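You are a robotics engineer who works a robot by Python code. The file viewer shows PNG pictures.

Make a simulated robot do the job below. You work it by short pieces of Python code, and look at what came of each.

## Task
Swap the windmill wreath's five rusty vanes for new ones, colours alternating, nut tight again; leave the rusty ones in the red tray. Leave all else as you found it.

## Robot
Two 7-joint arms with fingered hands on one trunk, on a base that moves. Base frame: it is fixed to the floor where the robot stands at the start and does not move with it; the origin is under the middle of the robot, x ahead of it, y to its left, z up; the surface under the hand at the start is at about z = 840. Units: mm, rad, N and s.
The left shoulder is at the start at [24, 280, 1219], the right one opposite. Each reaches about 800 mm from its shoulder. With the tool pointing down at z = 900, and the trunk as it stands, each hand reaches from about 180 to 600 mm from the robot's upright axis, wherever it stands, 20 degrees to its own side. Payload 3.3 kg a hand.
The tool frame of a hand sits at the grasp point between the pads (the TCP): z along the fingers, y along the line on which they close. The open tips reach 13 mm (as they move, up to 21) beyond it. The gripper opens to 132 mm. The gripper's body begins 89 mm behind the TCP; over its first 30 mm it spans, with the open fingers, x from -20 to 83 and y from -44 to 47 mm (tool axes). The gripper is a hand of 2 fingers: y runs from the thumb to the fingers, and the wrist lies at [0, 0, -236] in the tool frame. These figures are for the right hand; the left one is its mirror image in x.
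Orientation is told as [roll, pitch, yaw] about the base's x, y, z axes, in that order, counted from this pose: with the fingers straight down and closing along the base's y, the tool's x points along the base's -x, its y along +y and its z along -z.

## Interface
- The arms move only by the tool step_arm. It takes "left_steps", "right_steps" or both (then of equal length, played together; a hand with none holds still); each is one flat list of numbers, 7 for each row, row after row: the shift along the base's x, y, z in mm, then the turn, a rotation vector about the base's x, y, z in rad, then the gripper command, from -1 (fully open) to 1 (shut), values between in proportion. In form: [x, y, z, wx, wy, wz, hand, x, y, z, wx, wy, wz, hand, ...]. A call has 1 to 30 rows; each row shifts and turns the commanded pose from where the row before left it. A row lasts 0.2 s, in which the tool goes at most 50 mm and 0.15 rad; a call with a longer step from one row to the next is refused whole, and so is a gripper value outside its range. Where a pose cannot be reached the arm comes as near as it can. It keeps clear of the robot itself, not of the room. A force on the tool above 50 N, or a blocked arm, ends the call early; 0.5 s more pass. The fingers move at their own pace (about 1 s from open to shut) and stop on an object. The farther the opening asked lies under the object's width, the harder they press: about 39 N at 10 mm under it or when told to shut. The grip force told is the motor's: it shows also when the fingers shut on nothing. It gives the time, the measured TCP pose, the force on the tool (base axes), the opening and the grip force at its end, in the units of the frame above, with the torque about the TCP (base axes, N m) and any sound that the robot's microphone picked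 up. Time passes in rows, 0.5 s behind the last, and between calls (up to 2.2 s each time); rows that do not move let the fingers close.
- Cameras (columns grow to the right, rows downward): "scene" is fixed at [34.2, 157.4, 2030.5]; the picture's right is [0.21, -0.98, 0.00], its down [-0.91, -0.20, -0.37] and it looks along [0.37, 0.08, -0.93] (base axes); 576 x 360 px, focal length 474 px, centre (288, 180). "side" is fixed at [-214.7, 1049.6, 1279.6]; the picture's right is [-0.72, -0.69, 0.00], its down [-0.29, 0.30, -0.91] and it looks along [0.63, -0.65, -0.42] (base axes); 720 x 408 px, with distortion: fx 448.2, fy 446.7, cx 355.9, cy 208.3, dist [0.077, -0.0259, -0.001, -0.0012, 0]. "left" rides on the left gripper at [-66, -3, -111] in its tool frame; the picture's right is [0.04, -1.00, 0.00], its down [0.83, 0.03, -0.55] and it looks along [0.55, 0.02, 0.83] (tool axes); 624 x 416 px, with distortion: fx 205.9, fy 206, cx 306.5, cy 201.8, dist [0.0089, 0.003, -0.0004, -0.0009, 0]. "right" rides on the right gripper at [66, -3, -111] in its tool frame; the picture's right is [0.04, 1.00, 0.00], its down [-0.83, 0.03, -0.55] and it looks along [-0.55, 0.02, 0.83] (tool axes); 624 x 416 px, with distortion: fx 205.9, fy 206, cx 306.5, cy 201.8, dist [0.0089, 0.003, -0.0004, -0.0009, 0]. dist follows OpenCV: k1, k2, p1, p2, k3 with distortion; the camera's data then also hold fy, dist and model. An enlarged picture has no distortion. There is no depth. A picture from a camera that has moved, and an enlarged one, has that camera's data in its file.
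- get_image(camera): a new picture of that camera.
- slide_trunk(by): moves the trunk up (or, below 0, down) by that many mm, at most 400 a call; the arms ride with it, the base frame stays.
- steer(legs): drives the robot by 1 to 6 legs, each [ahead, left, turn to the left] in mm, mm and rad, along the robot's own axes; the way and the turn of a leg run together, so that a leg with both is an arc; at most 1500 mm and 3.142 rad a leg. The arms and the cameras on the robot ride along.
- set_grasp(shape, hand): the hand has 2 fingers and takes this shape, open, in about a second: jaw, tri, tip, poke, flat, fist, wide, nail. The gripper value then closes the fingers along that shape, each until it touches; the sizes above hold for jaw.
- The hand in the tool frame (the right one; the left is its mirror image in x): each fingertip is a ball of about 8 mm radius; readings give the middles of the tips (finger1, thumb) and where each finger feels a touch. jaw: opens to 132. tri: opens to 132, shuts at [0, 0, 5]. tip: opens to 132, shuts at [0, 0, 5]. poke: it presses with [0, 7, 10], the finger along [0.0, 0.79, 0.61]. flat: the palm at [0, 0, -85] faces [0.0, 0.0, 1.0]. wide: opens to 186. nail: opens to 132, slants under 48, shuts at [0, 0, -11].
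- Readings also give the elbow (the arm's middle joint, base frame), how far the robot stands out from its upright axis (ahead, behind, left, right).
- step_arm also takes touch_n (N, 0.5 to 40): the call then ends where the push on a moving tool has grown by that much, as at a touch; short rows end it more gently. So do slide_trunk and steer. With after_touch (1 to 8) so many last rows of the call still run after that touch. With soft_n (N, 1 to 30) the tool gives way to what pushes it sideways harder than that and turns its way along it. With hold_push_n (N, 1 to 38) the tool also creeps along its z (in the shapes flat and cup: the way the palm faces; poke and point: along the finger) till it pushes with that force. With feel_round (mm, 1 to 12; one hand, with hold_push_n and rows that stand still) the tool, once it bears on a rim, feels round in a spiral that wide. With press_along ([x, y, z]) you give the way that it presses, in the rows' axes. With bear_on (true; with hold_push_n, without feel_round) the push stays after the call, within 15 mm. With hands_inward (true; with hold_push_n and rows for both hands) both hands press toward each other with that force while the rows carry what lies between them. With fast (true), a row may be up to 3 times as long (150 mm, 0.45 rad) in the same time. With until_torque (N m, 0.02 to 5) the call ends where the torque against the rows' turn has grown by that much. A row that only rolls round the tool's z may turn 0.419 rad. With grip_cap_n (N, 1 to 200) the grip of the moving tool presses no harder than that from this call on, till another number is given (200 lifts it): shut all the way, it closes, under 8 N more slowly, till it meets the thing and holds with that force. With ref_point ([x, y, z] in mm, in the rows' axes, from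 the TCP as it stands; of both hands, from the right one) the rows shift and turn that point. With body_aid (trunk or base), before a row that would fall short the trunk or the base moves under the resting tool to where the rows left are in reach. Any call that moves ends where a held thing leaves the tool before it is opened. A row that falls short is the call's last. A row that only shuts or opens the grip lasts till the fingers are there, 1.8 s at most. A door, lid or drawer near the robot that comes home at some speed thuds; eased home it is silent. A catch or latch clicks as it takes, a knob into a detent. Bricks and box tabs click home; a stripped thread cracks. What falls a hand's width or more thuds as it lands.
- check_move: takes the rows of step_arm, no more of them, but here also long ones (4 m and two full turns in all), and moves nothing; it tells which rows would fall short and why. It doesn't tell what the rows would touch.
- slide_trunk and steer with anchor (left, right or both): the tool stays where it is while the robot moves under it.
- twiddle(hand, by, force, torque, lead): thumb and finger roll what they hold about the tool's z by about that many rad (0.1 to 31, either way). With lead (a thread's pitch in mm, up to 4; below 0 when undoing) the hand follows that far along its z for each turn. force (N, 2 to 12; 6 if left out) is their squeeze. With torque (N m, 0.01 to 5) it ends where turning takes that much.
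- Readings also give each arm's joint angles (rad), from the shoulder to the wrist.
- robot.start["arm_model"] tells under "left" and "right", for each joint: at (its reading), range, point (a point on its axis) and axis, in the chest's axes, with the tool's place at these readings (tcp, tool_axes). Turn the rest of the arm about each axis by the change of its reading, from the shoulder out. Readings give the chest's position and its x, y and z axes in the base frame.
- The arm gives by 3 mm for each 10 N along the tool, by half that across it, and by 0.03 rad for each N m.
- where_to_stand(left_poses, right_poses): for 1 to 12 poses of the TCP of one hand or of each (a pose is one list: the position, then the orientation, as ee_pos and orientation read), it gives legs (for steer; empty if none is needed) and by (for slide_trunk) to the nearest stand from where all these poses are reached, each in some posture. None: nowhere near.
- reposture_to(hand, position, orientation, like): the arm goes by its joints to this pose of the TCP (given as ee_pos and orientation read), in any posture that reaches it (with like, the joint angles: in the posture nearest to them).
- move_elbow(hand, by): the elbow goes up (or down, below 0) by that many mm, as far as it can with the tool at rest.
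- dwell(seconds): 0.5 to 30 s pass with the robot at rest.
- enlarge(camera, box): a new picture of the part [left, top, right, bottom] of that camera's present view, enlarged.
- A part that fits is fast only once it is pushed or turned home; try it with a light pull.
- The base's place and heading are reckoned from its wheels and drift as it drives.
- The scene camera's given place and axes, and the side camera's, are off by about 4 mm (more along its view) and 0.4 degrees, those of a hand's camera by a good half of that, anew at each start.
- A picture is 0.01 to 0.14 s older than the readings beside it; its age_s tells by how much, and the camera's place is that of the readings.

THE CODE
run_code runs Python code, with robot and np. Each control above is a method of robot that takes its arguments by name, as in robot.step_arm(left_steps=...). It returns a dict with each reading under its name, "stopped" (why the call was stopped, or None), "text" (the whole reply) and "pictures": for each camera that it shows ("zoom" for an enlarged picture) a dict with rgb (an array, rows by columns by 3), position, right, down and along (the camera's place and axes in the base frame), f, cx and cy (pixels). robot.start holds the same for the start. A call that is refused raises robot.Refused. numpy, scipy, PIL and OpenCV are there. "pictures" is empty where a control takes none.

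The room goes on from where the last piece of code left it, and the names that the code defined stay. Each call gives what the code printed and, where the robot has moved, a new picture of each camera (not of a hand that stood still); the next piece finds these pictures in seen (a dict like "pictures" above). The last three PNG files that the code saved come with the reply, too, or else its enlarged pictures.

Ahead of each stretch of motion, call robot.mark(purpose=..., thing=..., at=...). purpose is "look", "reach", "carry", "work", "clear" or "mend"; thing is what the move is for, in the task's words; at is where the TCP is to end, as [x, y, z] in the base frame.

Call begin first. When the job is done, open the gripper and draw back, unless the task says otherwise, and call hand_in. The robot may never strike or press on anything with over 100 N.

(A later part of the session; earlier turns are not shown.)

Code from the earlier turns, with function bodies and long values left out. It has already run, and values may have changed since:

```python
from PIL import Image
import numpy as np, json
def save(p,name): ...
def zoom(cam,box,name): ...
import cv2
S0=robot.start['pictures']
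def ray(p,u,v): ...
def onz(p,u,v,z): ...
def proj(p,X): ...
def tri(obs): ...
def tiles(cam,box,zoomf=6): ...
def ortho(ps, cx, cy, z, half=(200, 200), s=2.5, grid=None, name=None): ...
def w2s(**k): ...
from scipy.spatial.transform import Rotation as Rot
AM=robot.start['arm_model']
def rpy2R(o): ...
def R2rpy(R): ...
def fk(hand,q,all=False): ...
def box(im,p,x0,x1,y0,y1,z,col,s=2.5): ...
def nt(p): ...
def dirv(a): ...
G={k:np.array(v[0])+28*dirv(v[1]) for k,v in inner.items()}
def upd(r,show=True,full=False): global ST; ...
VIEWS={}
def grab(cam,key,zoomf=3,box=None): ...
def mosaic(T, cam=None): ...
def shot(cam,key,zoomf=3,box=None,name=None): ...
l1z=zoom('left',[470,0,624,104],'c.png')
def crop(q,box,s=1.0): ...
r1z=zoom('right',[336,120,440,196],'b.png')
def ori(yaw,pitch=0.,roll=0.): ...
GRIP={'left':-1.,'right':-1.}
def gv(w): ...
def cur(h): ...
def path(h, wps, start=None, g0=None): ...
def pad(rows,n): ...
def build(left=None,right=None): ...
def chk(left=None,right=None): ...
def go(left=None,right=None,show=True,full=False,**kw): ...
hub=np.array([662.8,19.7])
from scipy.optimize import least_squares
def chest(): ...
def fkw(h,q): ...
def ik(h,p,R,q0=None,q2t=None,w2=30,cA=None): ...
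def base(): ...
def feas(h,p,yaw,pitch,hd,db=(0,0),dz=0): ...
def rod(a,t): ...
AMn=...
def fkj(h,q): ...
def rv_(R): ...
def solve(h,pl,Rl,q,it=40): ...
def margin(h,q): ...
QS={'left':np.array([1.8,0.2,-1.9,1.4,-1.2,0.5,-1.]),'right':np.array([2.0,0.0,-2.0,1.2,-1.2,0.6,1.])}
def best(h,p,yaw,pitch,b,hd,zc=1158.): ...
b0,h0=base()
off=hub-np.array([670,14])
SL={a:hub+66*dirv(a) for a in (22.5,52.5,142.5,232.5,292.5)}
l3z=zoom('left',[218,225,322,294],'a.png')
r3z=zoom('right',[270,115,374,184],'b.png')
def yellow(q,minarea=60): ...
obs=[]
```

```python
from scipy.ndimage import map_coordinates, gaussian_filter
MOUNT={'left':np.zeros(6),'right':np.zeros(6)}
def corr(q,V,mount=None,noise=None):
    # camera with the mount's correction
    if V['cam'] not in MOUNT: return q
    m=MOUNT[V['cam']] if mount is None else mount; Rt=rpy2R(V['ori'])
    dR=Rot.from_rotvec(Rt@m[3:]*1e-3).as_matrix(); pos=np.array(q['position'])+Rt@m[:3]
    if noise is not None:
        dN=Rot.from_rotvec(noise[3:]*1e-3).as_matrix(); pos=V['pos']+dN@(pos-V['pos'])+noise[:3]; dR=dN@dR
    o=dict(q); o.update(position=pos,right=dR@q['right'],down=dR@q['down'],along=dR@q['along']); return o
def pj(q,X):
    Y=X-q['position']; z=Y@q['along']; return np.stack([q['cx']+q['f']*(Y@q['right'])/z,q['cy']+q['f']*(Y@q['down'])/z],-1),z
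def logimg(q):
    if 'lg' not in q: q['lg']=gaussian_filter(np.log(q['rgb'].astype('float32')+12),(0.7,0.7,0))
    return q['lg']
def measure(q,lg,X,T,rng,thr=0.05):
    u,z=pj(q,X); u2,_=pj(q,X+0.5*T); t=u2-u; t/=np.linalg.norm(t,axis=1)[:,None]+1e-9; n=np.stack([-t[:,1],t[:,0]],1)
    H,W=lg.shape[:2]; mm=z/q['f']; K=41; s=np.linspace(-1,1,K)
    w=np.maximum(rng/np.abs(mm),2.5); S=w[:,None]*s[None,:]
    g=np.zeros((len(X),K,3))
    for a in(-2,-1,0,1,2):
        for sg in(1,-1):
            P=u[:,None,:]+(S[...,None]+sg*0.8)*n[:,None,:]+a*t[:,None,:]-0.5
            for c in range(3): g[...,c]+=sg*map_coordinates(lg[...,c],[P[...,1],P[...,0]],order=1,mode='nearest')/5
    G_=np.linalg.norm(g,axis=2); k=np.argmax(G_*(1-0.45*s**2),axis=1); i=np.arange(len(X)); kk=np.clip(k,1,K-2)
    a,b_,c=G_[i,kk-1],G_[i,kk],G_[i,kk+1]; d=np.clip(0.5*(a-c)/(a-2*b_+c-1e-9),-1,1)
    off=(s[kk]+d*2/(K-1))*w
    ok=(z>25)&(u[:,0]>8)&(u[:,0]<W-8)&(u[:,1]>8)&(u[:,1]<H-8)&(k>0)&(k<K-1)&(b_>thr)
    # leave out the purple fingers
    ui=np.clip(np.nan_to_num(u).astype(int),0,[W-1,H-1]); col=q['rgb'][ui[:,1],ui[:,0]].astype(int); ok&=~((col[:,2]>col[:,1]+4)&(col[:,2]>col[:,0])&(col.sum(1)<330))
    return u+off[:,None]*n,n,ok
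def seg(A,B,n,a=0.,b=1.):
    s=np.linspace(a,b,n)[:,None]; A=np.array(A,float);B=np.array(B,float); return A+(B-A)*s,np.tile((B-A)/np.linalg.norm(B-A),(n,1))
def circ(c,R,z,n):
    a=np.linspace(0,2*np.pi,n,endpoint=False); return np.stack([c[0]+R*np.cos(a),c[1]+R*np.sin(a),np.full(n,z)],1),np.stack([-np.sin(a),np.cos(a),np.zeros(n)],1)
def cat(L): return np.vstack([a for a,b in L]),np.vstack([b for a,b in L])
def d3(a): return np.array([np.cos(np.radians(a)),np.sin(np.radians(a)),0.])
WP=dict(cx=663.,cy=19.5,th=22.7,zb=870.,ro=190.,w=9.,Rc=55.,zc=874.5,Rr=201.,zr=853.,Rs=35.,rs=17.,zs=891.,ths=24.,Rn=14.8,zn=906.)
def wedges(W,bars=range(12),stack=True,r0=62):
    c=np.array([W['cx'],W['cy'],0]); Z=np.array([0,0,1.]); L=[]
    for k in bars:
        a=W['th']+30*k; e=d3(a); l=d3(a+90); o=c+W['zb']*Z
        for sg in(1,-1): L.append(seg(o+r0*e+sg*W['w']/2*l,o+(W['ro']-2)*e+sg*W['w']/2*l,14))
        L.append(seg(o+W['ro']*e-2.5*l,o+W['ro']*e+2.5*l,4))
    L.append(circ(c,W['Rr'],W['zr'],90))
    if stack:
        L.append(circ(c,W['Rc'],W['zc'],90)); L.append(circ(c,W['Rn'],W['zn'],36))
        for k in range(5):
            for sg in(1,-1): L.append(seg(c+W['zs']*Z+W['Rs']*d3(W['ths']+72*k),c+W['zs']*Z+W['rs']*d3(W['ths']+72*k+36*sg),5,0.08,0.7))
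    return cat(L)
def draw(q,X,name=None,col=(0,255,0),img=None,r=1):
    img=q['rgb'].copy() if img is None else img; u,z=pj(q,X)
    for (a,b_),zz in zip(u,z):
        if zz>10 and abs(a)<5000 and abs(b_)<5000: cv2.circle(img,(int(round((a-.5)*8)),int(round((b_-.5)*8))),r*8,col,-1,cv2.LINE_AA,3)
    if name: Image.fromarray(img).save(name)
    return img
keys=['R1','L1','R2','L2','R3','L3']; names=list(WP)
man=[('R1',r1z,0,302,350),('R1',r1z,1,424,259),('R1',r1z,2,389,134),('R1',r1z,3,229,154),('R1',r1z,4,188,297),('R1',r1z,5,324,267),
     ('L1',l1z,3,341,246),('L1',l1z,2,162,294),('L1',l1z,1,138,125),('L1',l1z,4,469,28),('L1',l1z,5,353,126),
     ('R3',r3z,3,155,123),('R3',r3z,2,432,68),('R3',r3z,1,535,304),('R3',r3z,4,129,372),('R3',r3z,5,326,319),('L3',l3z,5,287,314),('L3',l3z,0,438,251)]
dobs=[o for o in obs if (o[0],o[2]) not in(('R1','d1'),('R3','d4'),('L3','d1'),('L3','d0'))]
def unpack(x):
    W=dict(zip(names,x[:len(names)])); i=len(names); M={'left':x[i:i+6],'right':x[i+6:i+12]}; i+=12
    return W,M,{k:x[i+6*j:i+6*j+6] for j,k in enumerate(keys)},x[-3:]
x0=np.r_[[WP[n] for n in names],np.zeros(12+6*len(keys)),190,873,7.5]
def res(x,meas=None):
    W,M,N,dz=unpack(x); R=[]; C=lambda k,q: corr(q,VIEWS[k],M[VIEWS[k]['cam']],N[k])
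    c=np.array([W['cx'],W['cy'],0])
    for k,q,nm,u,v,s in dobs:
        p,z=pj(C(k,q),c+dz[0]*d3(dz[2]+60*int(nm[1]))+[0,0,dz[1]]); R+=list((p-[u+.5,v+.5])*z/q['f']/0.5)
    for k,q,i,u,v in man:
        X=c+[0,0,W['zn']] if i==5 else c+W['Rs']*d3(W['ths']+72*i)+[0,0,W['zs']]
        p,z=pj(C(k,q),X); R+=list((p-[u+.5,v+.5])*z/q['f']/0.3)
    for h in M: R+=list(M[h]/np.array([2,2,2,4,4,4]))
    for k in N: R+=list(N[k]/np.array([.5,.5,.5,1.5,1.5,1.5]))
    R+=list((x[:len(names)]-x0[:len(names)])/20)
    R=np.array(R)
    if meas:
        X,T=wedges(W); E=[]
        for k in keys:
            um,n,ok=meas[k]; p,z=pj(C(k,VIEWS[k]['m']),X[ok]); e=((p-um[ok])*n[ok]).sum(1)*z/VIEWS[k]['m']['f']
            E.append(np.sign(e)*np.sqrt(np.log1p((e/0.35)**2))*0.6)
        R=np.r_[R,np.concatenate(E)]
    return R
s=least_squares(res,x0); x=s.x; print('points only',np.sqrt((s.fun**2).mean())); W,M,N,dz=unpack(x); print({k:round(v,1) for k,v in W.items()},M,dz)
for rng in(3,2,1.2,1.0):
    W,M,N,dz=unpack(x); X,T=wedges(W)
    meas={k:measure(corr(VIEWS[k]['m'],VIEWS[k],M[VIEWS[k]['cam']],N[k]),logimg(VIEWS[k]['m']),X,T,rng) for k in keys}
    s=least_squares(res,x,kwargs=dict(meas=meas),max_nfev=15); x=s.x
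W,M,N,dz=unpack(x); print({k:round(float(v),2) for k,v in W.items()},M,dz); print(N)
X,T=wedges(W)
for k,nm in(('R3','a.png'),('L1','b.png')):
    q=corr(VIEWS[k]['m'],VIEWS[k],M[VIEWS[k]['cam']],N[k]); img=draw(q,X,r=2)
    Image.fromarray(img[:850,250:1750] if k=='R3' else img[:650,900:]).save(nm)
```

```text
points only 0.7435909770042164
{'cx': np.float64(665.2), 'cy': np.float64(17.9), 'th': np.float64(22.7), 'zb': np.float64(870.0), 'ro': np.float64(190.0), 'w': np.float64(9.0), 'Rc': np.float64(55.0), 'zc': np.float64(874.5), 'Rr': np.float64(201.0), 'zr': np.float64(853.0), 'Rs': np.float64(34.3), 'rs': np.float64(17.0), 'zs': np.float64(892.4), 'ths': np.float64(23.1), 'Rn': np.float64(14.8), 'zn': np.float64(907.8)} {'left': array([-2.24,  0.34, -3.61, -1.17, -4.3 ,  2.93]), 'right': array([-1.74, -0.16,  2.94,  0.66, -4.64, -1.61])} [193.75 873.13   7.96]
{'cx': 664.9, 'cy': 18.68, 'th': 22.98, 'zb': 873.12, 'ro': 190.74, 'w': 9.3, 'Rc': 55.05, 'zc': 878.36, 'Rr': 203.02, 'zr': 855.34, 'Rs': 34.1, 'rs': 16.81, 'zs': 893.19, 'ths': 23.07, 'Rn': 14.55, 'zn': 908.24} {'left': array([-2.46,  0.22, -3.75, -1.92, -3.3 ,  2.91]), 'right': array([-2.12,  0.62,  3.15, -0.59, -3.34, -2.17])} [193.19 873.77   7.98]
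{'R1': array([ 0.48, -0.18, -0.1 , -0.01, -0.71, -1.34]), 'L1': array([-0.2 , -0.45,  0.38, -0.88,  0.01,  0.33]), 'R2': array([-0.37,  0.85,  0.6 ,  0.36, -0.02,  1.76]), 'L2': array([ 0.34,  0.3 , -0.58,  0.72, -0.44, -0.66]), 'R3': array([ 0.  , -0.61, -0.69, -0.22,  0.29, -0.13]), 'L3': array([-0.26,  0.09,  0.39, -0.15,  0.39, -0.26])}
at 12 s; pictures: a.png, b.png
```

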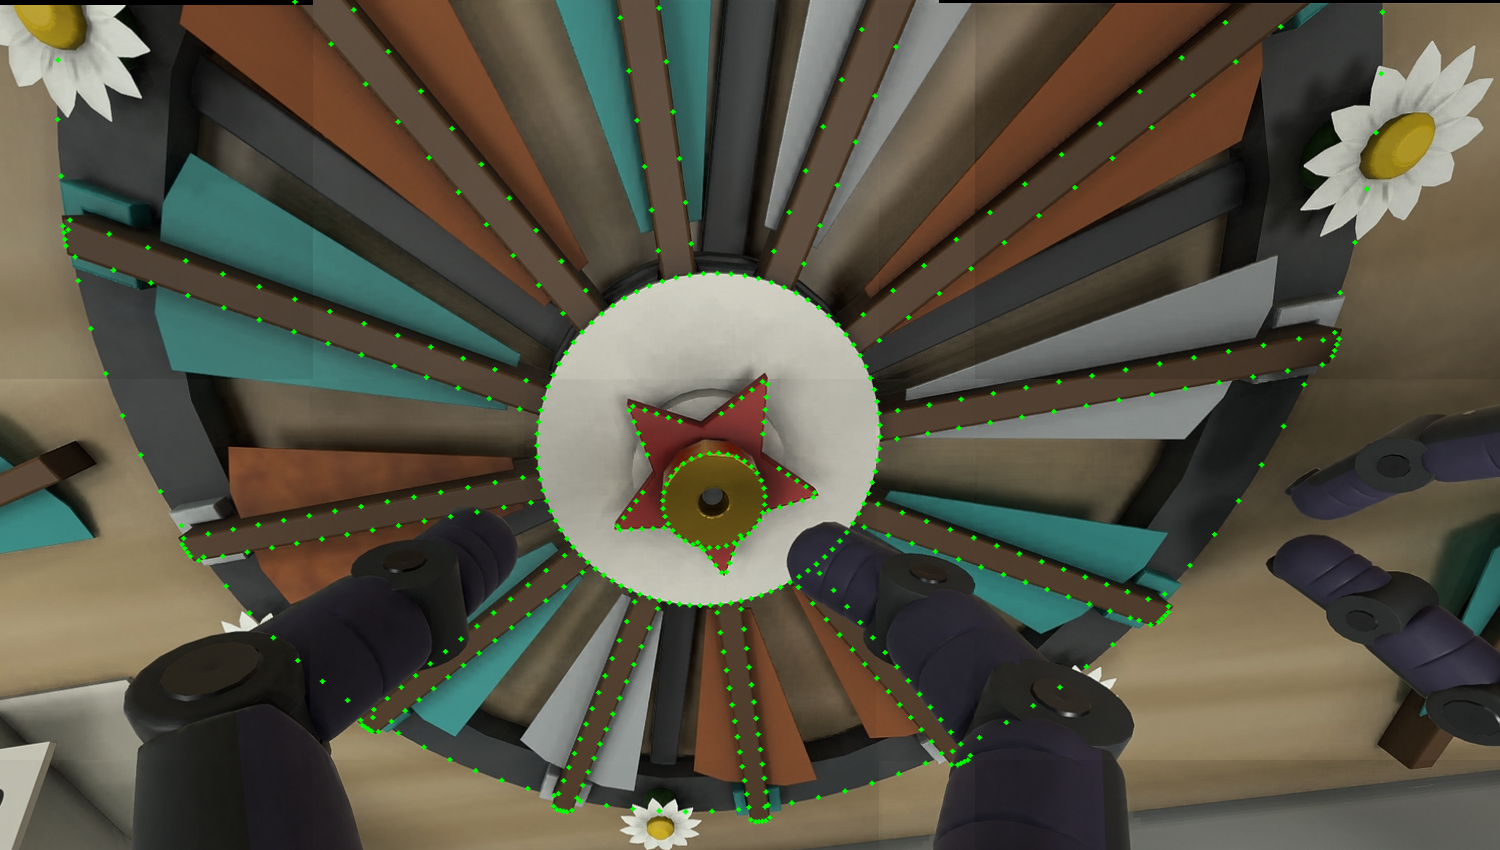

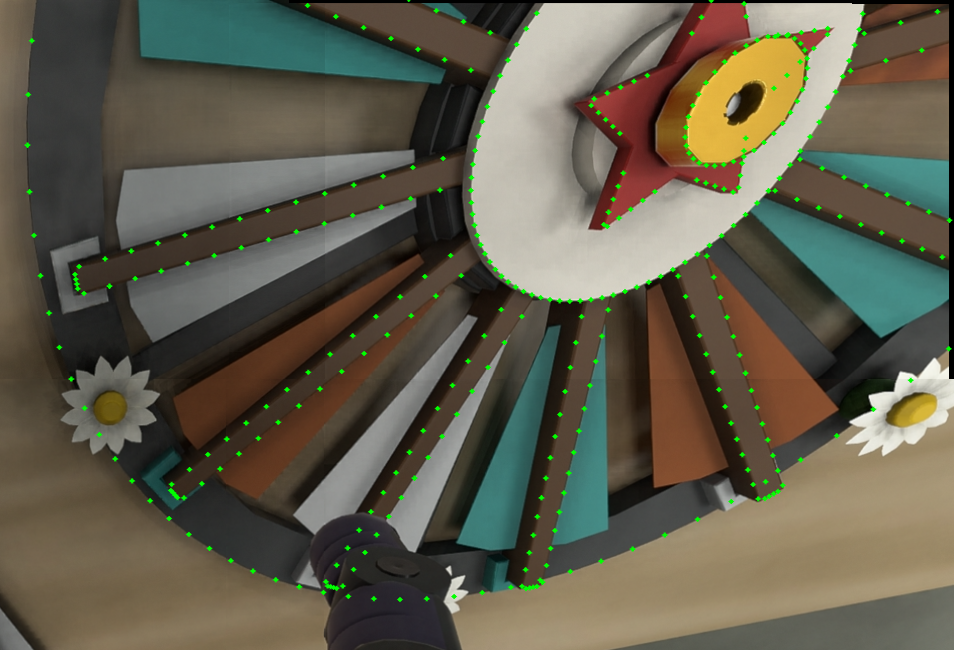

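```python
MOUNT['left']=M['left'].copy(); MOUNT['right']=M['right'].copy(); WP0=dict(W); WP=dict(W)
def ballimg(k,tips,r=8.,mount=None):
    V=VIEWS[k]; q=corr(V['m'],V,mount); Rt=rpy2R(V['ori']); out=[]
    for t in tips:
        X=V['pos']+Rt@np.array(t); d=X-q['position']; D=np.linalg.norm(d); d/=D; a=np.cross(d,[0,0,1.]); a/=np.linalg.norm(a); b_=np.cross(d,a)
        an=np.linspace(0,2*np.pi,28,endpoint=False); P=X+r*(np.outer(np.cos(an),a)+np.outer(np.sin(an),b_))
        img=draw(q,np.vstack([P,X]),r=1); u=pj(q,X)[0].astype(int); h=int(q['f']*0.14)
        out.append(cv2.resize(img[u[1]-h:u[1]+h,u[0]-h:u[0]+h],(360,360),interpolation=cv2.INTER_CUBIC))
    return np.hstack(out)
im=np.vstack([np.hstack([ballimg('R3',[[-0.2,-36.3,4.0],[-0.6,37.1,5.1]]),ballimg('R2',[[0.1,-73.8,4.1],[0.2,73.8,5.1]])]),np.hstack([ballimg('L1',[[0,73.8,4.8],[0.6,-75.1,4.6]]),ballimg('L2',[[0,73.8,4.8],[0.6,-75.1,4.6]])])])
Image.fromarray(im).save('a.png')
```

```text
at 12 s; pictures: a.png
```

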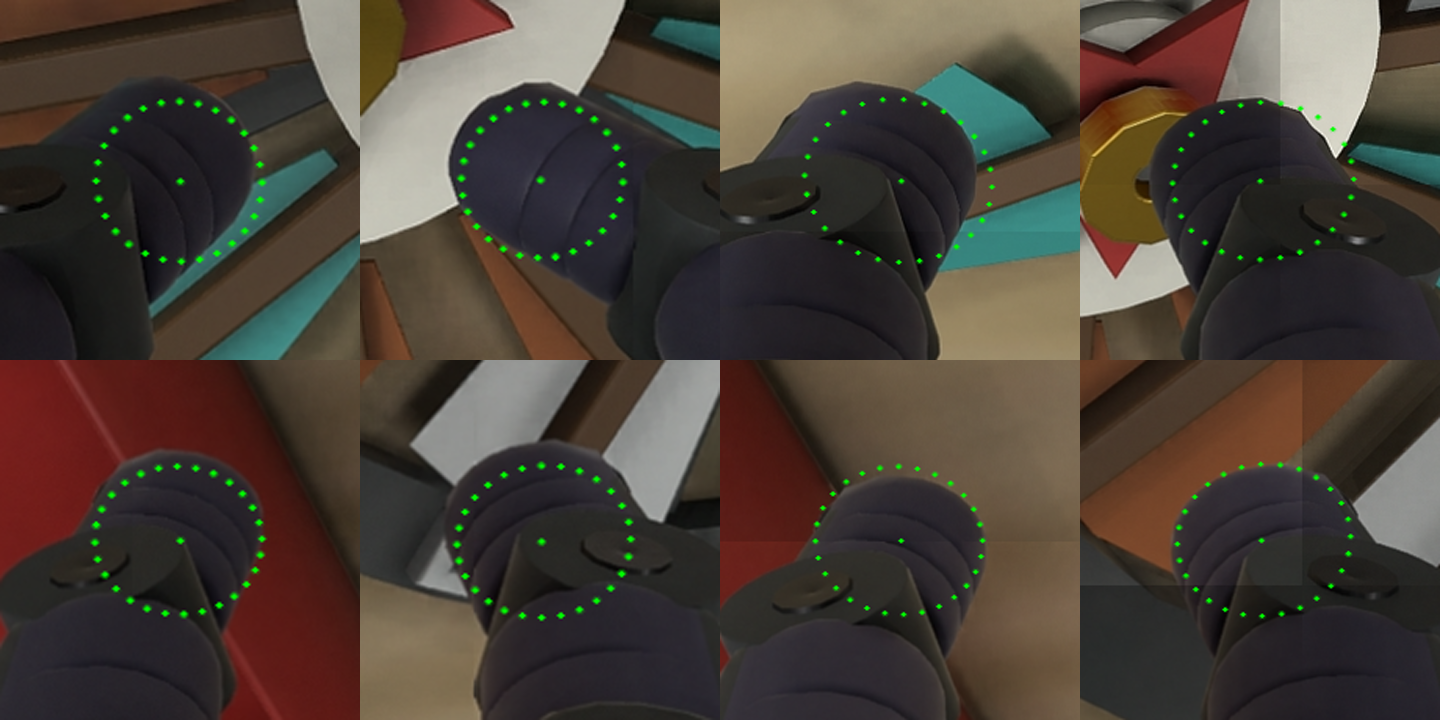

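```python
def rel(q,pos,o):
    Rt=rpy2R(o); return Rt.T@(np.array(q['position'])-np.array(pos)), Rt.T@np.stack([q['right'],q['down'],q['along']],1)
np.set_printoptions(precision=4,suppress=True)
for h in('left','right'):
    t,A=rel(S0[h],robot.start[h+'_ee_pos'],robot.start[h+'_orientation']); print(h,'start',t.round(2),A[:,0],A[:,2])
    for k in keys:
        V=VIEWS[k]
        if V['cam']==h: t,A=rel(V['m'],V['pos'],V['ori']); print(k,t.round(2),A[:,0],A[:,2])
for i in range(3):
    p=robot.get_image(camera='right')['pictures']['right']; print(p['position'],p['along'])
print(seen['right']['position'] if 'right' in seen else None, r3z['position'])
np.set_printoptions(precision=2,suppress=True)
```

```text
left start [ -66.98   -2.69 -110.24] [ 0.0404 -0.9992  0.0003] [0.5515 0.0225 0.8338]
L1 [ -67.01   -2.68 -110.13] [ 0.0395 -0.9992 -0.0006] [0.552  0.0213 0.8335]
L2 [ -65.23   -2.96 -111.83] [ 0.0388 -0.9992 -0.0011] [0.5541 0.0206 0.8322]
L3 [ -67.25   -3.28 -110.68] [ 0.0401 -0.9992  0.0006] [0.5522 0.0227 0.8335]
right start [  66.33   -4.46 -111.36] [ 0.0402  0.9992 -0.0012] [-0.5525  0.0232  0.8333]
R1 [  65.69   -3.   -112.16] [ 0.0425  0.9991 -0.    ] [-0.5492  0.0234  0.8353]
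R2 [  65.84   -4.23 -111.33] [ 0.0391  0.9992 -0.0001] [-0.5504  0.0215  0.8345]
R3 [  67.11   -3.03 -111.92] [ 0.0396  0.9992 -0.0019] [-0.5519  0.0234  0.8335]
[ 594.3  -12.2 1075.7] [ 0.5367  0.1151 -0.8358]
[ 594.3  -12.2 1075.7] [ 0.5367  0.1151 -0.8358]
[ 594.3  -12.2 1075.7] [ 0.5367  0.1151 -0.8358]
[ 594.3  -12.2 1075.7] [ 594.3  -12.2 1075.7]
at 12 s; pictures: none, as the robot has not moved
```

```python
def nomA(h):
    s=1 if h=='right' else -1
    r=np.array([0.0400,s*0.9992,0]); a=np.array([-s*0.5520,0.0222,0.8336]); r/=np.linalg.norm(r); a-=r*(r@a); a/=np.linalg.norm(a)
    return np.stack([r,np.cross(a,r),a],1),np.array([s*66.4,-3.3,-111.2])
def setpose(V):
    if V['cam'] not in MOUNT: return
    q=V['m']; A,t=nomA(V['cam']); Rt=Rot.from_matrix(np.stack([q['right'],q['down'],q['along']],1)@A.T).as_matrix()
    V['rpos']=V.get('rpos',V['pos']); V['pos']=np.array(q['position'])-Rt@t; V['ori']=R2rpy(Rt)
for k in keys: setpose(VIEWS[k]); VIEWS[k]['N']=N[k]
_shot=shot
def shot(cam,key,zoomf=3,box=None,name=None):
    q=_shot(cam,key,zoomf,box,name); setpose(VIEWS[key]); return q
def cam(k): 
    V=VIEWS[k]; logimg(V['m']); return corr(V['m'],V,None,V.get('N'))
def ortho2(q,c,z,half,s,yaw=0.,X=None):
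    # top view, up = direction yaw
    W_=int(2*half[1]*s);H=int(2*half[0]*s); uu,vv=np.meshgrid(np.arange(W_)+.5,np.arange(H)+.5); e=d3(yaw); l=d3(yaw+90); o=np.array([c[0],c[1],z])
    P=o+(half[0]-vv/s)[...,None]*e+(half[1]-uu/s)[...,None]*l; u,zz=pj(q,P); u[zz<5]=-10
    img=cv2.remap(q['rgb'],(u[...,0]-.5).astype('float32'),(u[...,1]-.5).astype('float32'),cv2.INTER_CUBIC)
    if X is not None:
        Y=X-q['position']; Y=q['position']+Y*((z-q['position'][2])/Y[:,2:3])-o
        for a,b_ in zip(Y@e,Y@l): cv2.circle(img,(int(((half[1]-b_)*s-.5)*8),int(((half[0]-a)*s-.5)*8)),10,(0,255,0),-1,cv2.LINE_AA,3)
    return img
LV=152.; WB=9.3
def vedges(v,L=None):
    # v: inner end x,y, heading, z of top, slope (deg, outer end up)
    L=L or LV; e=d3(v[2]); l=d3(v[2]+90); e=e*np.cos(np.radians(v[4]))+np.array([0,0,np.sin(np.radians(v[4]))]); o=np.array([v[0],v[1],v[3]])
    return cat([seg(o+2*e+sg*WB/2*l,o+(L-2)*e+sg*WB/2*l,30) for sg in(1,-1)]+[seg(o+a*e-3*l,o+a*e+3*l,7) for a in(0,L)])
NV={'T1':[751,411,202.3,858.5,0],'T2':[811,-346,122.7,858.5,0],'G1':[473,254,210,858.5,0],'G2':[141,762,283.8,858.5,0],'G3':[561,-367,28,858.5,0]}
use={'T1':['R1','R2'],'T2':['R3','R2'],'G1':['L1','L2'],'G2':['L1','L2'],'G3':['R1','R2']}
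def vshow(v,k,s=3.2): 
    return ortho2(cam(k),np.array(v[:2])+76*dirv(v[2]),v[3],(95,40),s,v[2],vedges(v)[0][::2])
Image.fromarray(np.hstack([vshow(NV[n],k,2.4) for n in NV for k in use[n]])).save('a.png')
```

```text
at 12 s; pictures: a.png
```

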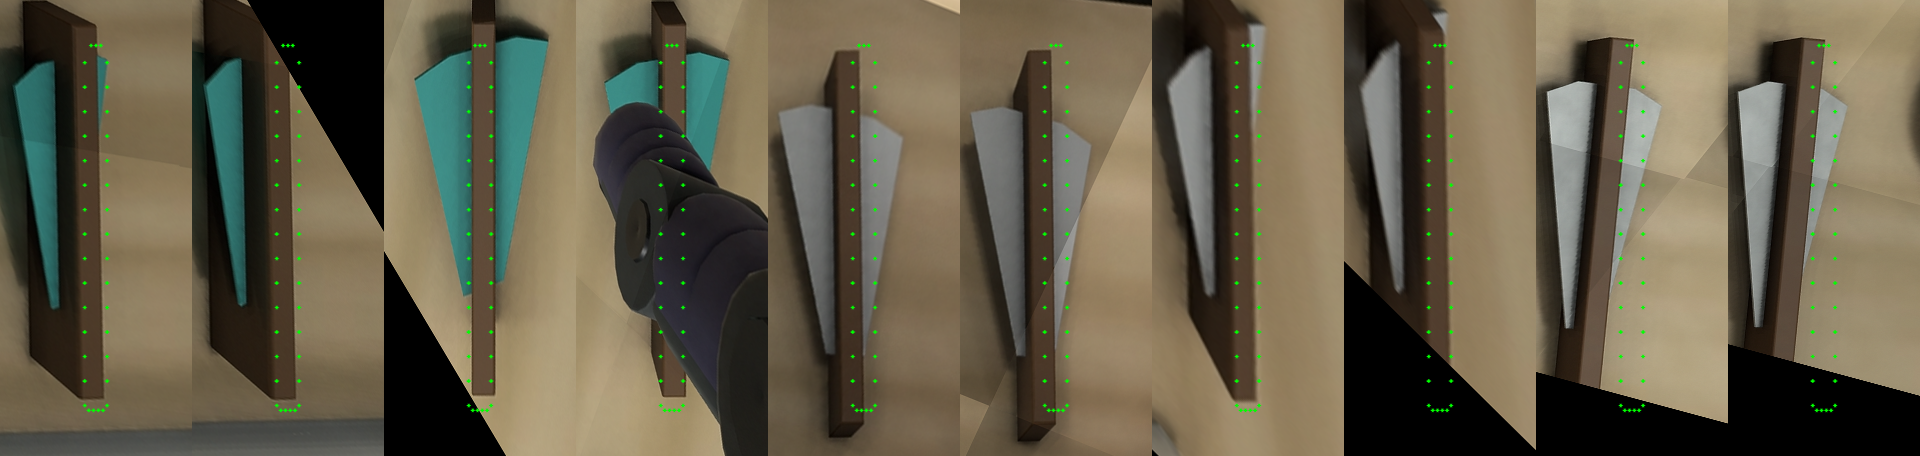

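```python
LV=155.
def shiftv(v,a,b_,dth):
    p=np.array(v[:2])+a*dirv(v[2])+b_*dirv(v[2]+90); return [p[0],p[1],v[2]+dth,v[3],v[4]]
for n,c in dict(T1=(5,1.2,1.4),T2=(6,-1.2,0),G1=(-5.4,5.4,.6),G2=(4,1,1.6),G3=(0,18.5,-5.3)).items(): NV[n]=shiftv(NV[n],*c)
def fitgen(fun,x0,free,cams,rngs=(2.5,1.5,1.0),prior=None,sc=0.35):
    x=np.array(x0,float); free=list(free); prior=np.array(prior if prior is not None else [10.]*len(free))
    for rng in rngs:
        X,T=fun(x); ms=[measure(q,logimg(q),X,T,rng) for q in cams]
        def f(y,raw=False):
            xx=x.copy(); xx[free]=y; X,T=fun(xx); E=[]
            for q,(um,n,ok) in zip(cams,ms):
                p,z=pj(q,X[ok]); E.append(((p-um[ok])*n[ok]).sum(1)*z/q['f'])
            e=np.concatenate(E)
            if raw: return e
            return np.r_[np.sign(e)*np.sqrt(np.log1p((e/sc)**2)),(y-np.array(x0,float)[free])/prior]
        s=least_squares(f,x[free]); x[free]=s.x; e=f(s.x,True)
    return x,(len(e),round(float(np.mean(np.abs(e)<0.4)),2),round(float(np.median(np.abs(e))),2))
for n in NV:
    v,i=fitgen(vedges,NV[n],[0,1,2],[cam(k) for k in use[n]]); NV[n]=list(v); print(n,v,i)
Image.fromarray(np.hstack([vshow(NV[n],use[n][0],3) for n in NV])).save('a.png')
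hub=np.array([WP['cx'],WP['cy']]); SL={a:hub+66*dirv(a) for a in (23,53,143,233,293)}
G={n:np.array(v[:2])+28*dirv(v[2]) for n,v in NV.items()}
for bb,hd in(((198,24),14),((198,24),17),((190,42),14),((212,-10),18)):
    print(bb,hd,'nut %.2f'%best('right',[*hub,906],10,0,bb,hd)[0],'park %.2f'%best('right',[556,-247,857],10,0,bb,hd)[0],{a:[round(float(best('right',[*SL[a],872],a,pt,bb,hd)[0]),2) for pt in(0,-12)] for a in(23,53)},{n:[round(float(best('right',[*G[n],855],NV[n][2],pt,bb,hd)[0]),2) for pt in(0,-12)] for n in('T2','G3')})
```

```text
T1 [747.13 408.11 203.77 858.5    0.  ] (136, 0.9, 0.17)
T2 [ 809.   -340.39  122.72  858.5     0.  ] (119, 0.65, 0.21)
G1 [479.53 252.42 210.81 858.5    0.  ] (148, 0.99, 0.08)
G2 [142.69 758.5  284.98 858.5    0.  ] (132, 0.77, 0.23)
G3 [ 552.72 -349.97   22.35  858.5     0.  ] (122, 0.96, 0.15)
(198, 24) 14 nut 0.28 park 0.18 {23: [-0.01, 0.28], 53: [-0.06, 0.29]} {'T2': [0.19, -0.28], 'G3': [0.22, 0.21]}
(198, 24) 17 nut 0.36 park 0.11 {23: [0.11, 0.37], 53: [0.05, 0.38]} {'T2': [0.31, -0.18], 'G3': [0.14, 0.16]}
(190, 42) 14 nut 0.33 park 0.22 {23: [0.04, 0.33], 53: [-0.01, 0.35]} {'T2': [0.04, -0.37], 'G3': [0.2, 0.28]}
(212, -10) 18 nut 0.29 park 0.03 {23: [0.03, 0.29], 53: [-0.04, 0.3]} {'T2': [0.34, 0.18], 'G3': [0.18, 0.02]}
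at 12 s; pictures: a.png
```

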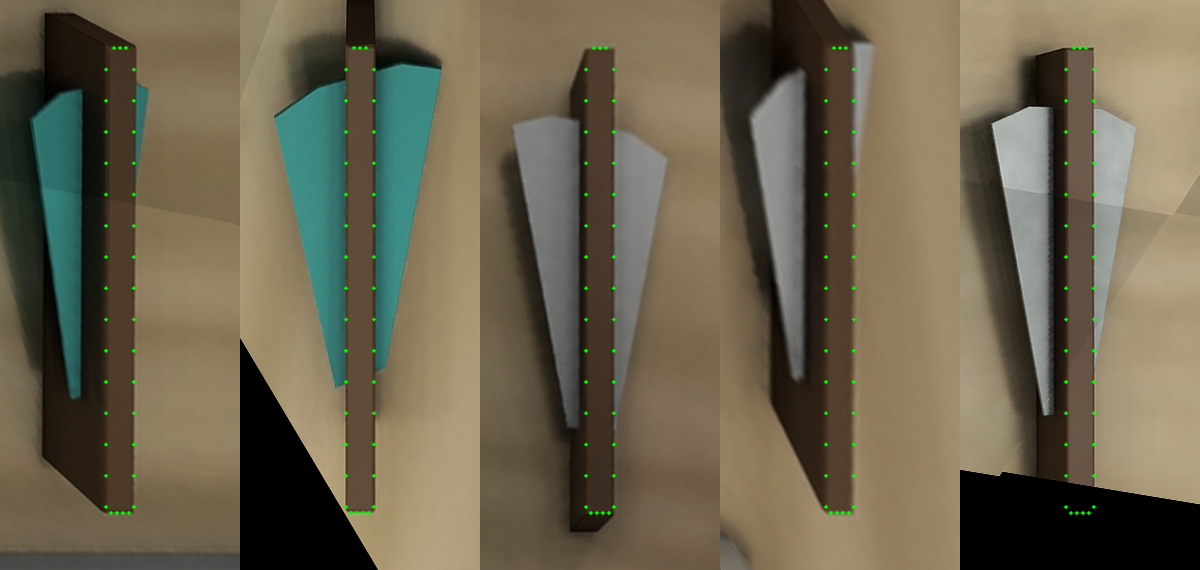

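```python
def legto(b1,hd1):
    b0,h0=base(); dth=np.radians(hd1-h0); a=-np.radians(h0)-dth/2; d=np.array(b1)-b0
    l=np.array([np.cos(a)*d[0]-np.sin(a)*d[1],np.sin(a)*d[0]+np.cos(a)*d[1]])/np.sinc(dth/2/np.pi)
    return [float(l[0]),float(l[1]),float(dth)]
lg_=legto((198,24),14); print(lg_)
robot.mark(purpose='reach',thing='nut',at=[*hub,960])
r=upd(robot.steer(legs=[lg_],anchor='both'),full=True)
```

```text
[-13.624911268816586, 73.19261160678525, 0.059346095279206146]
clock: 14.4
left_ee_pos: [630.1, 209.8, 898.8]
left_orientation: [0.004, 0.407, 2.091]
left_wrist_force: [0.1, 0.4, 0.2]
left_torque: [0.02, -0.01, 0.02]
left_width: 0.0
left_grip_force: 39.1
left_shape: jaw
left_fingertips: [[0.5, 5.0, 5.5], [-0.6, -3.2, 3.1]]
left_joint angles: [1.789, 0.365, -1.772, 1.552, -1.026, 0.202, -0.04]
left_elbow: [410.2, 443.9, 1201.8]
right_ee_pos: [659.3, 2.3, 963.6]
right_orientation: [0.001, 0.002, 0.18]
right_wrist_force: [-0.6, 0.1, 0.4]
right_torque: [-0.01, 0.02, -0.02]
right_width: 56.8
right_grip_force: 0.0
right_shape: tip
right_fingertips: [[-0.6, 37.1, 5.1], [-0.2, -36.3, 4.0]]
right_joint angles: [2.162, 0.087, -2.082, 1.412, -1.208, 0.614, 1.36]
right_elbow: [543.2, -182.0, 1302.3]
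trunk travel left (down, up): [-441.0, 320.0]
robot x, y, heading: [203.1, 25.2, 0.242]
stands out: [510.0, 307.0, 425.0, 350.0]
chest position: [213.3, 25.6, 1158.3]
chest axes: [[0.9692, 0.2429, -0.0409], [-0.2431, 0.97, -0.0003], [0.0396, 0.0102, 0.9992]]
at 14 s; pictures: scene, left, side
```

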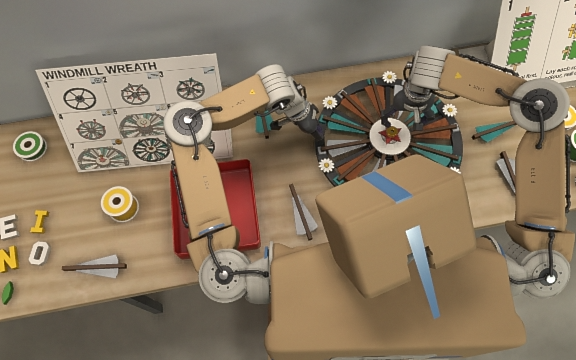

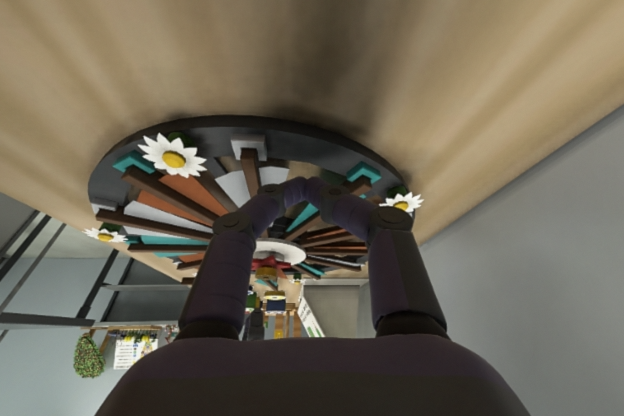

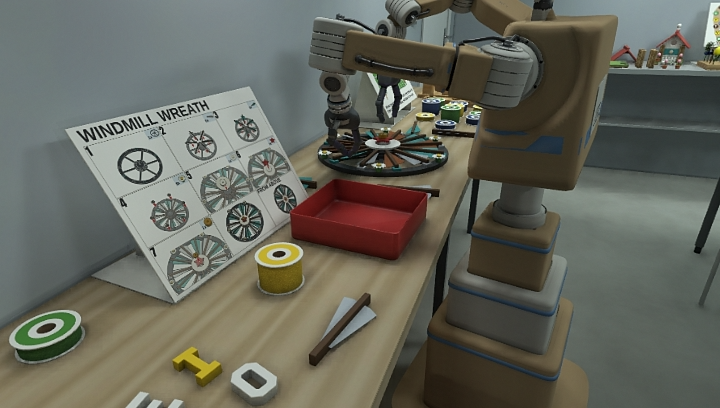

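```python
def Wof(x):
    W=dict(WP0); W.update(cx=x[0],cy=x[1],th=x[2]); W['ths']=WP0['ths']+x[2]-WP0['th']
    for k in('zb','zc','zr','zs','zn'): W[k]=WP0[k]+x[3]
    return W
WX=np.array([WP['cx'],WP['cy'],WP['th'],0.])
BARS=list(range(12)); STACK=True
def regW(ks,rngs=(4,2.5,1.5,1.0),x0=None,free=(0,1,2,3)):
    x,i=fitgen(lambda x:wedges(Wof(x),BARS,STACK),WX if x0 is None else x0,free,[cam(k) for k in ks],rngs); print(ks,x,i); return x
shot('right','R4',3,[0,0,624,300]); shot('left','L4',3,[0,60,624,300])
xr=regW(['R4']); xl=regW(['L4']); WX=regW(['R4','L4'])
img=draw(cam('R4'),wedges(Wof(xr))[0],r=2); Image.fromarray(img[:850,250:1750]).save('a.png')
for k in('R4','L4'): print(VIEWS[k]['pos'],VIEWS[k]['rpos'])
```

```text
['R4'] [664.84  18.78  23.12   1.31] (518, 0.85, 0.12)
['L4'] [664.77  17.66  22.87   0.85] (472, 0.72, 0.22)
['R4', 'L4'] [664.83  18.73  23.08   1.23] (985, 0.7, 0.23)
[659.17   2.79 964.41] [659.3   2.3 963.6]
[629.26 207.64 900.1 ] [630.1 209.8 898.8]
at 14 s; pictures: a.png
```

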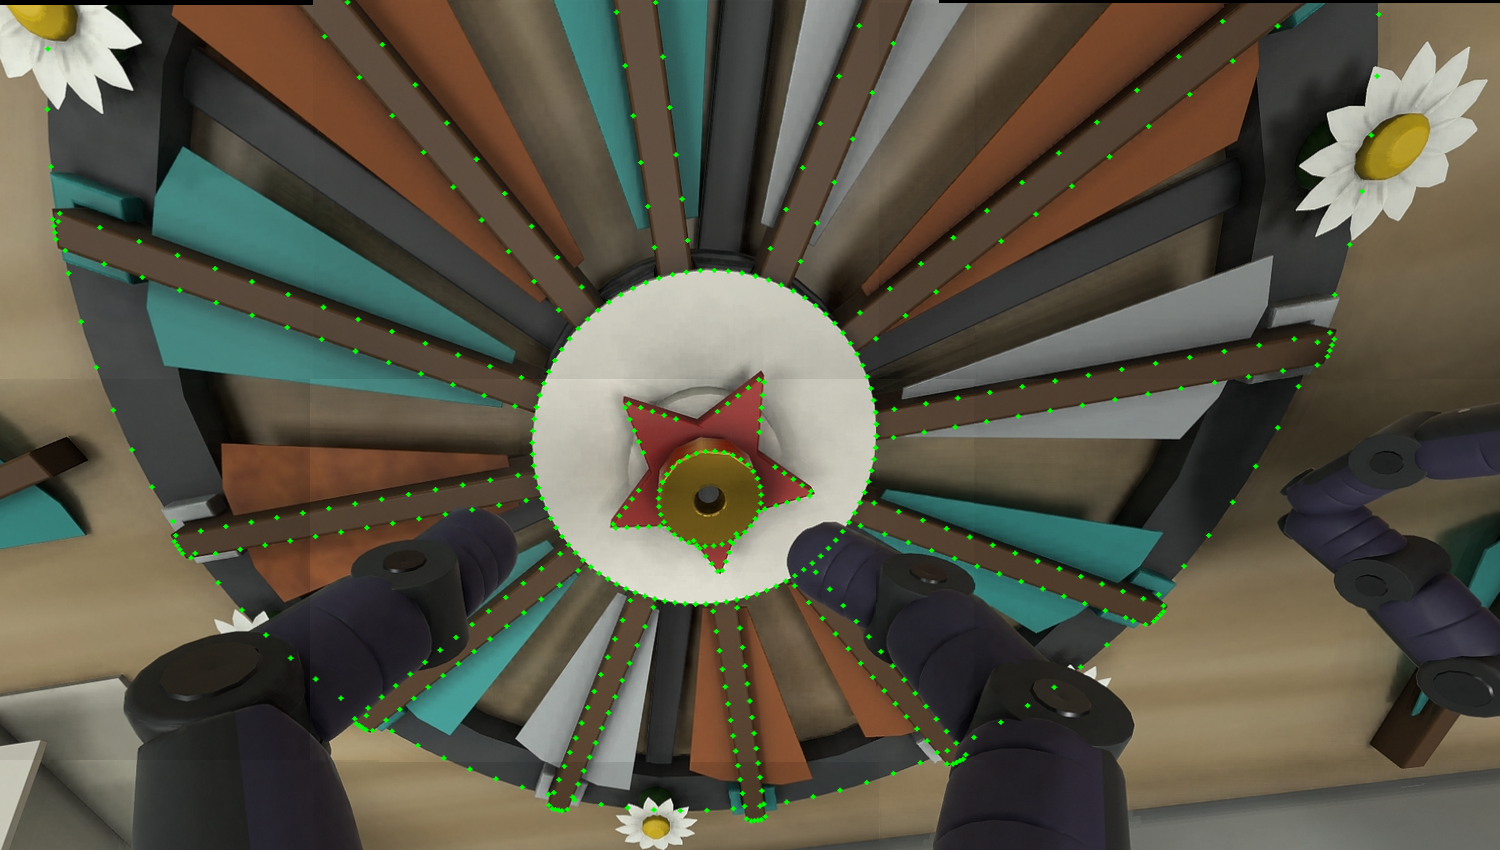

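```python
hub=WX[:2].copy()
rimp=hub+191*dirv(98)
Lw=[dict(p=[rimp[0]-1,rimp[1]+1.7,873],yaw=120,pitch=23.3,v=12)]
Rw=[dict(p=[*hub,935],yaw=10,pitch=0,g=gv(46),v=20),dict(p=[*hub,909],v=12)]
r=chk(left=Lw,right=Rw)
if 'every row' in r['text']:
    robot.mark(purpose='reach',thing='nut, and the rim of the wreath to steady it',at=[*hub,909])
    go(left=Lw,right=Rw)
    robot.mark(purpose='work',thing='steady the wreath at its rim',at=[rimp[0]-1,rimp[1]+1.7,868])
    r=upd(robot.step_arm(left_steps=[0,0,0,0,0,0,1]*5,hold_push_n=8,press_along=[0,0,-1],bear_on=True),full=True)
    shot('right','R5',3,[0,0,624,300]); xr=regW(['R5']); print(VIEWS['R5']['pos'])
    a=zoom('right',[240,150,380,243],'a.png'); b=zoom('left',[200,215,340,308],'b.png')
```

```text
5 rows: every row is in reach
left fingertips at the last pose, as now bent (base frame): [[633.0, 206.0, 869.0], [640.0, 211.0, 871.0]]
right fingertips at the last pose, as now bent (base frame): [[658.0, 55.0, 904.0], [671.0, -16.0, 905.0]]
t 16.5 stopped: None
  left [637.3, 210.1, 873.4] [0.004, 0.407, 2.091] F [0.8, -0.3, -0.1] T [0.0, -0.01, 0.04] w 0.0 g 39.2
  right [663.8, 21.4, 908.3] [-0.001, -0.002, 0.171] F [0.3, -0.6, 1.3] T [-0.02, -0.01, -0.01] w 45.8 g 0.0
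clock: 17.6
left_ee_pos: [637.0, 210.1, 870.4]
left_orientation: [0.004, 0.408, 2.089]
left_wrist_force: [-2.1, -0.2, 8.6]
left_mean force: [-0.52, -0.01, 6.12]
left_still pressing with: 8
left_torque: [-0.04, 0.07, 0.0]
left_width: 0.0
left_grip_force: 39.2
left_shape: jaw
left_fingertips: [[-0.7, 3.7, 4.3], [-0.6, -3.2, 3.1]]
left_joint angles: [1.724, 0.344, -1.799, 1.484, -0.981, 0.178, -0.096]
left_elbow: [418.8, 440.1, 1185.4]
right_ee_pos: [664.1, 19.1, 909.1]
right_orientation: [-0.001, -0.002, 0.173]
right_wrist_force: [-0.6, 0.7, 0.3]
right_mean force: [0.19, 0.23, 0.44]
right_torque: [0.03, 0.0, 0.06]
right_width: 46.5
right_grip_force: 0.0
right_shape: tip
right_fingertips: [[0.2, 30.9, 4.6], [0.3, -30.2, 3.9]]
right_touch: [[-3.8, 31.2, 13.2], -]
right_joint angles: [2.025, 0.028, -2.107, 1.339, -1.152, 0.518, 1.382]
right_elbow: [558.0, -159.9, 1265.8]
left joints allow a turn about the tool's z of: [3.316, -3.316]
trunk travel left (down, up): [-441.0, 320.0]
robot x, y, heading: [203.1, 25.1, 0.242]
stands out: [517.0, 307.0, 421.0, 344.0]
chest position: [211.9, 26.2, 1160.0]
chest axes: [[0.9692, 0.2429, -0.04], [-0.2431, 0.97, -0.0004], [0.0387, 0.0101, 0.9992]]
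['R5'] [665.42  18.77  23.09  -0.62] (452, 0.82, 0.15)
[664.44  20.12 907.89]
at 18 s; pictures: scene, right, left, side, a.png, b.png
```

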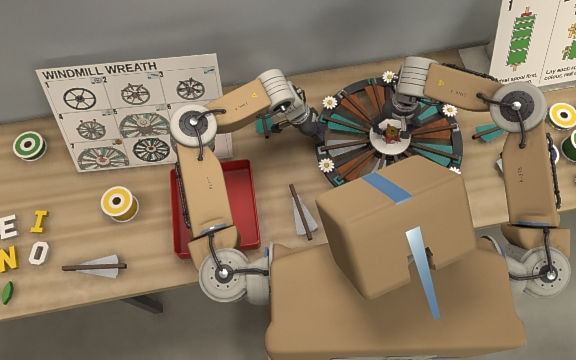

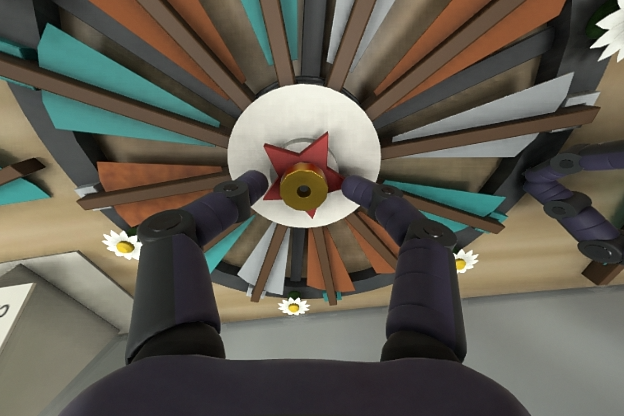

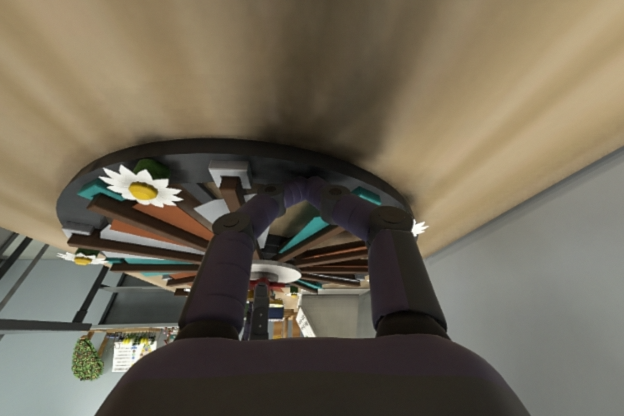

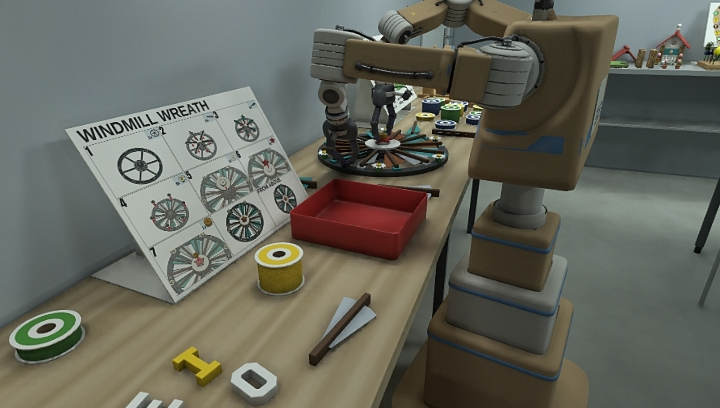

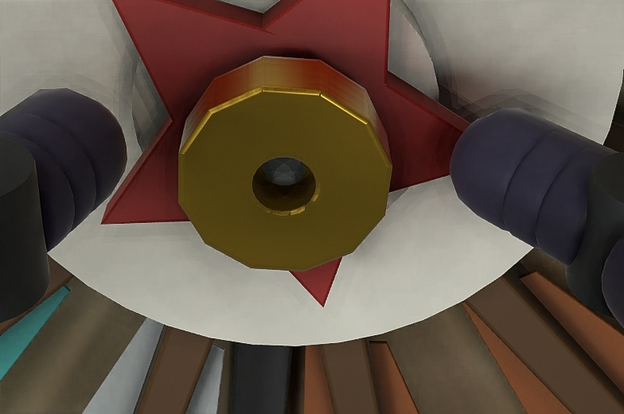

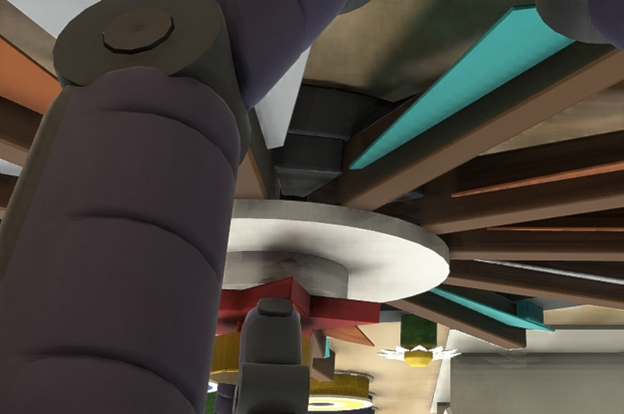

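```python
for h in MOUNT: MOUNT[h][2]-=2.
for k in('zb','zc','zr','zs','zn'): WP0[k]+=2.
for n in NV: NV[n][3]+=2.
robot.mark(purpose='reach',thing='nut',at=[*hub,911])
r=upd(robot.step_arm(right_steps=[1.3,-0.7,2.5,0,0,0,gv(40), 0,0,0,0,0,0,1, 0,0,0,0,0,0,1],grip_cap_n=30),full=True); GRIP['right']=1
robot.mark(purpose='work',thing='nut: loosen',at=[*hub,911])
for i in range(6):
    r=upd(robot.step_arm(right_steps=[0,0,0,0,0,0.025,1]*10,until_torque=0.12),show=False)
    print(r['stopped'],r['right_orientation'],r['right_torque'],r['right_wrist_force'],r['right_width'],r['left_wrist_force'])
    if not r['stopped']: break
print(r['text'])
a=zoom('right',[240,150,380,243],'a.png')
```

```text
clock: 19.0
left_ee_pos: [637.0, 210.2, 870.4]
left_orientation: [0.004, 0.408, 2.089]
left_wrist_force: [-2.1, -0.1, 9.0]
left_mean force: [-1.61, 0.1, 8.27]
left_still pressing with: 8
left_torque: [0.01, 0.04, 0.01]
left_width: 0.0
left_grip_force: 38.6
left_shape: jaw
left_fingertips: [[-0.7, 3.7, 4.3], [-0.6, -3.2, 3.1]]
left_joint angles: [1.724, 0.344, -1.799, 1.485, -0.981, 0.178, -0.096]
left_elbow: [418.8, 440.1, 1185.4]
right_ee_pos: [665.5, 20.7, 910.5]
right_orientation: [0.001, -0.002, 0.17]
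right_wrist_force: [0.5, 1.0, -0.1]
right_mean force: [-0.54, 1.44, -0.03]
right_torque: [0.01, -0.01, -0.1]
right_width: 29.1
right_grip_force: 29.4
right_shape: tip
right_fingertips: [[0.0, 18.4, 4.2], [-0.2, -18.7, 3.0]]
right_touch: [[1.0, 13.6, 4.1], [-0.6, -13.5, 2.9]]
right_joint angles: [2.028, 0.026, -2.108, 1.33, -1.155, 0.525, 1.377]
right_elbow: [555.8, -160.9, 1263.1]
right joints allow a turn about the tool's z of: [1.745, -4.712]
trunk travel left (down, up): [-441.0, 320.0]
robot x, y, heading: [203.1, 25.1, 0.242]
stands out: [517.0, 307.0, 421.0, 344.0]
chest position: [212.1, 26.4, 1159.9]
chest axes: [[0.9692, 0.2428, -0.0402], [-0.2431, 0.97, -0.0005], [0.0389, 0.0103, 0.9992]]
None [0.0, 0.001, 0.425] [0.03, 0.05, -0.05] [0.1, 1.4, -0.2] 28.2 [-1.6, -0.9, 7.7]
clock: 21.6
left_ee_pos: [637.0, 210.2, 870.4]
left_orientation: [0.004, 0.408, 2.089]
left_wrist_force: [-1.6, -0.9, 7.7]
left_still pressing with: 8
left_torque: [-0.02, 0.05, 0.02]
left_width: 0.0
left_grip_force: 39.2
left_shape: jaw
left_fingertips: [[-0.7, 3.7, 4.3], [-0.6, -3.2, 3.1]]
left_joint angles: [1.724, 0.344, -1.799, 1.487, -0.981, 0.178, -0.094]
left_elbow: [418.8, 440.1, 1185.4]
right_ee_pos: [665.5, 20.8, 910.9]
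right_orientation: [0.0, 0.001, 0.425]
right_wrist_force: [0.1, 1.4, -0.2]
right_torque: [0.03, 0.05, -0.05]
right_width: 28.2
right_grip_force: 29.9
right_shape: tip
right_fingertips: [[0.0, 18.4, 4.2], [-0.2, -18.7, 3.0]]
right_touch: [[1.1, 14.5, 4.2], [-0.2, -13.4, 3.0]]
right_joint angles: [2.049, 0.017, -2.149, 1.34, -1.11, 0.555, 1.143]
right_elbow: [553.7, -157.3, 1268.7]
right joints allow a turn about the tool's z of: [1.92, -4.363]
trunk travel left (down, up): [-441.0, 320.0]
robot x, y, heading: [203.1, 25.1, 0.242]
stands out: [517.0, 307.0, 421.0, 344.0]
chest position: [212.4, 26.4, 1159.9]
chest axes: [[0.9692, 0.2429, -0.0405], [-0.2431, 0.97, -0.0005], [0.0391, 0.0103, 0.9992]]
at 22 s; pictures: scene, right, side, a.png
```

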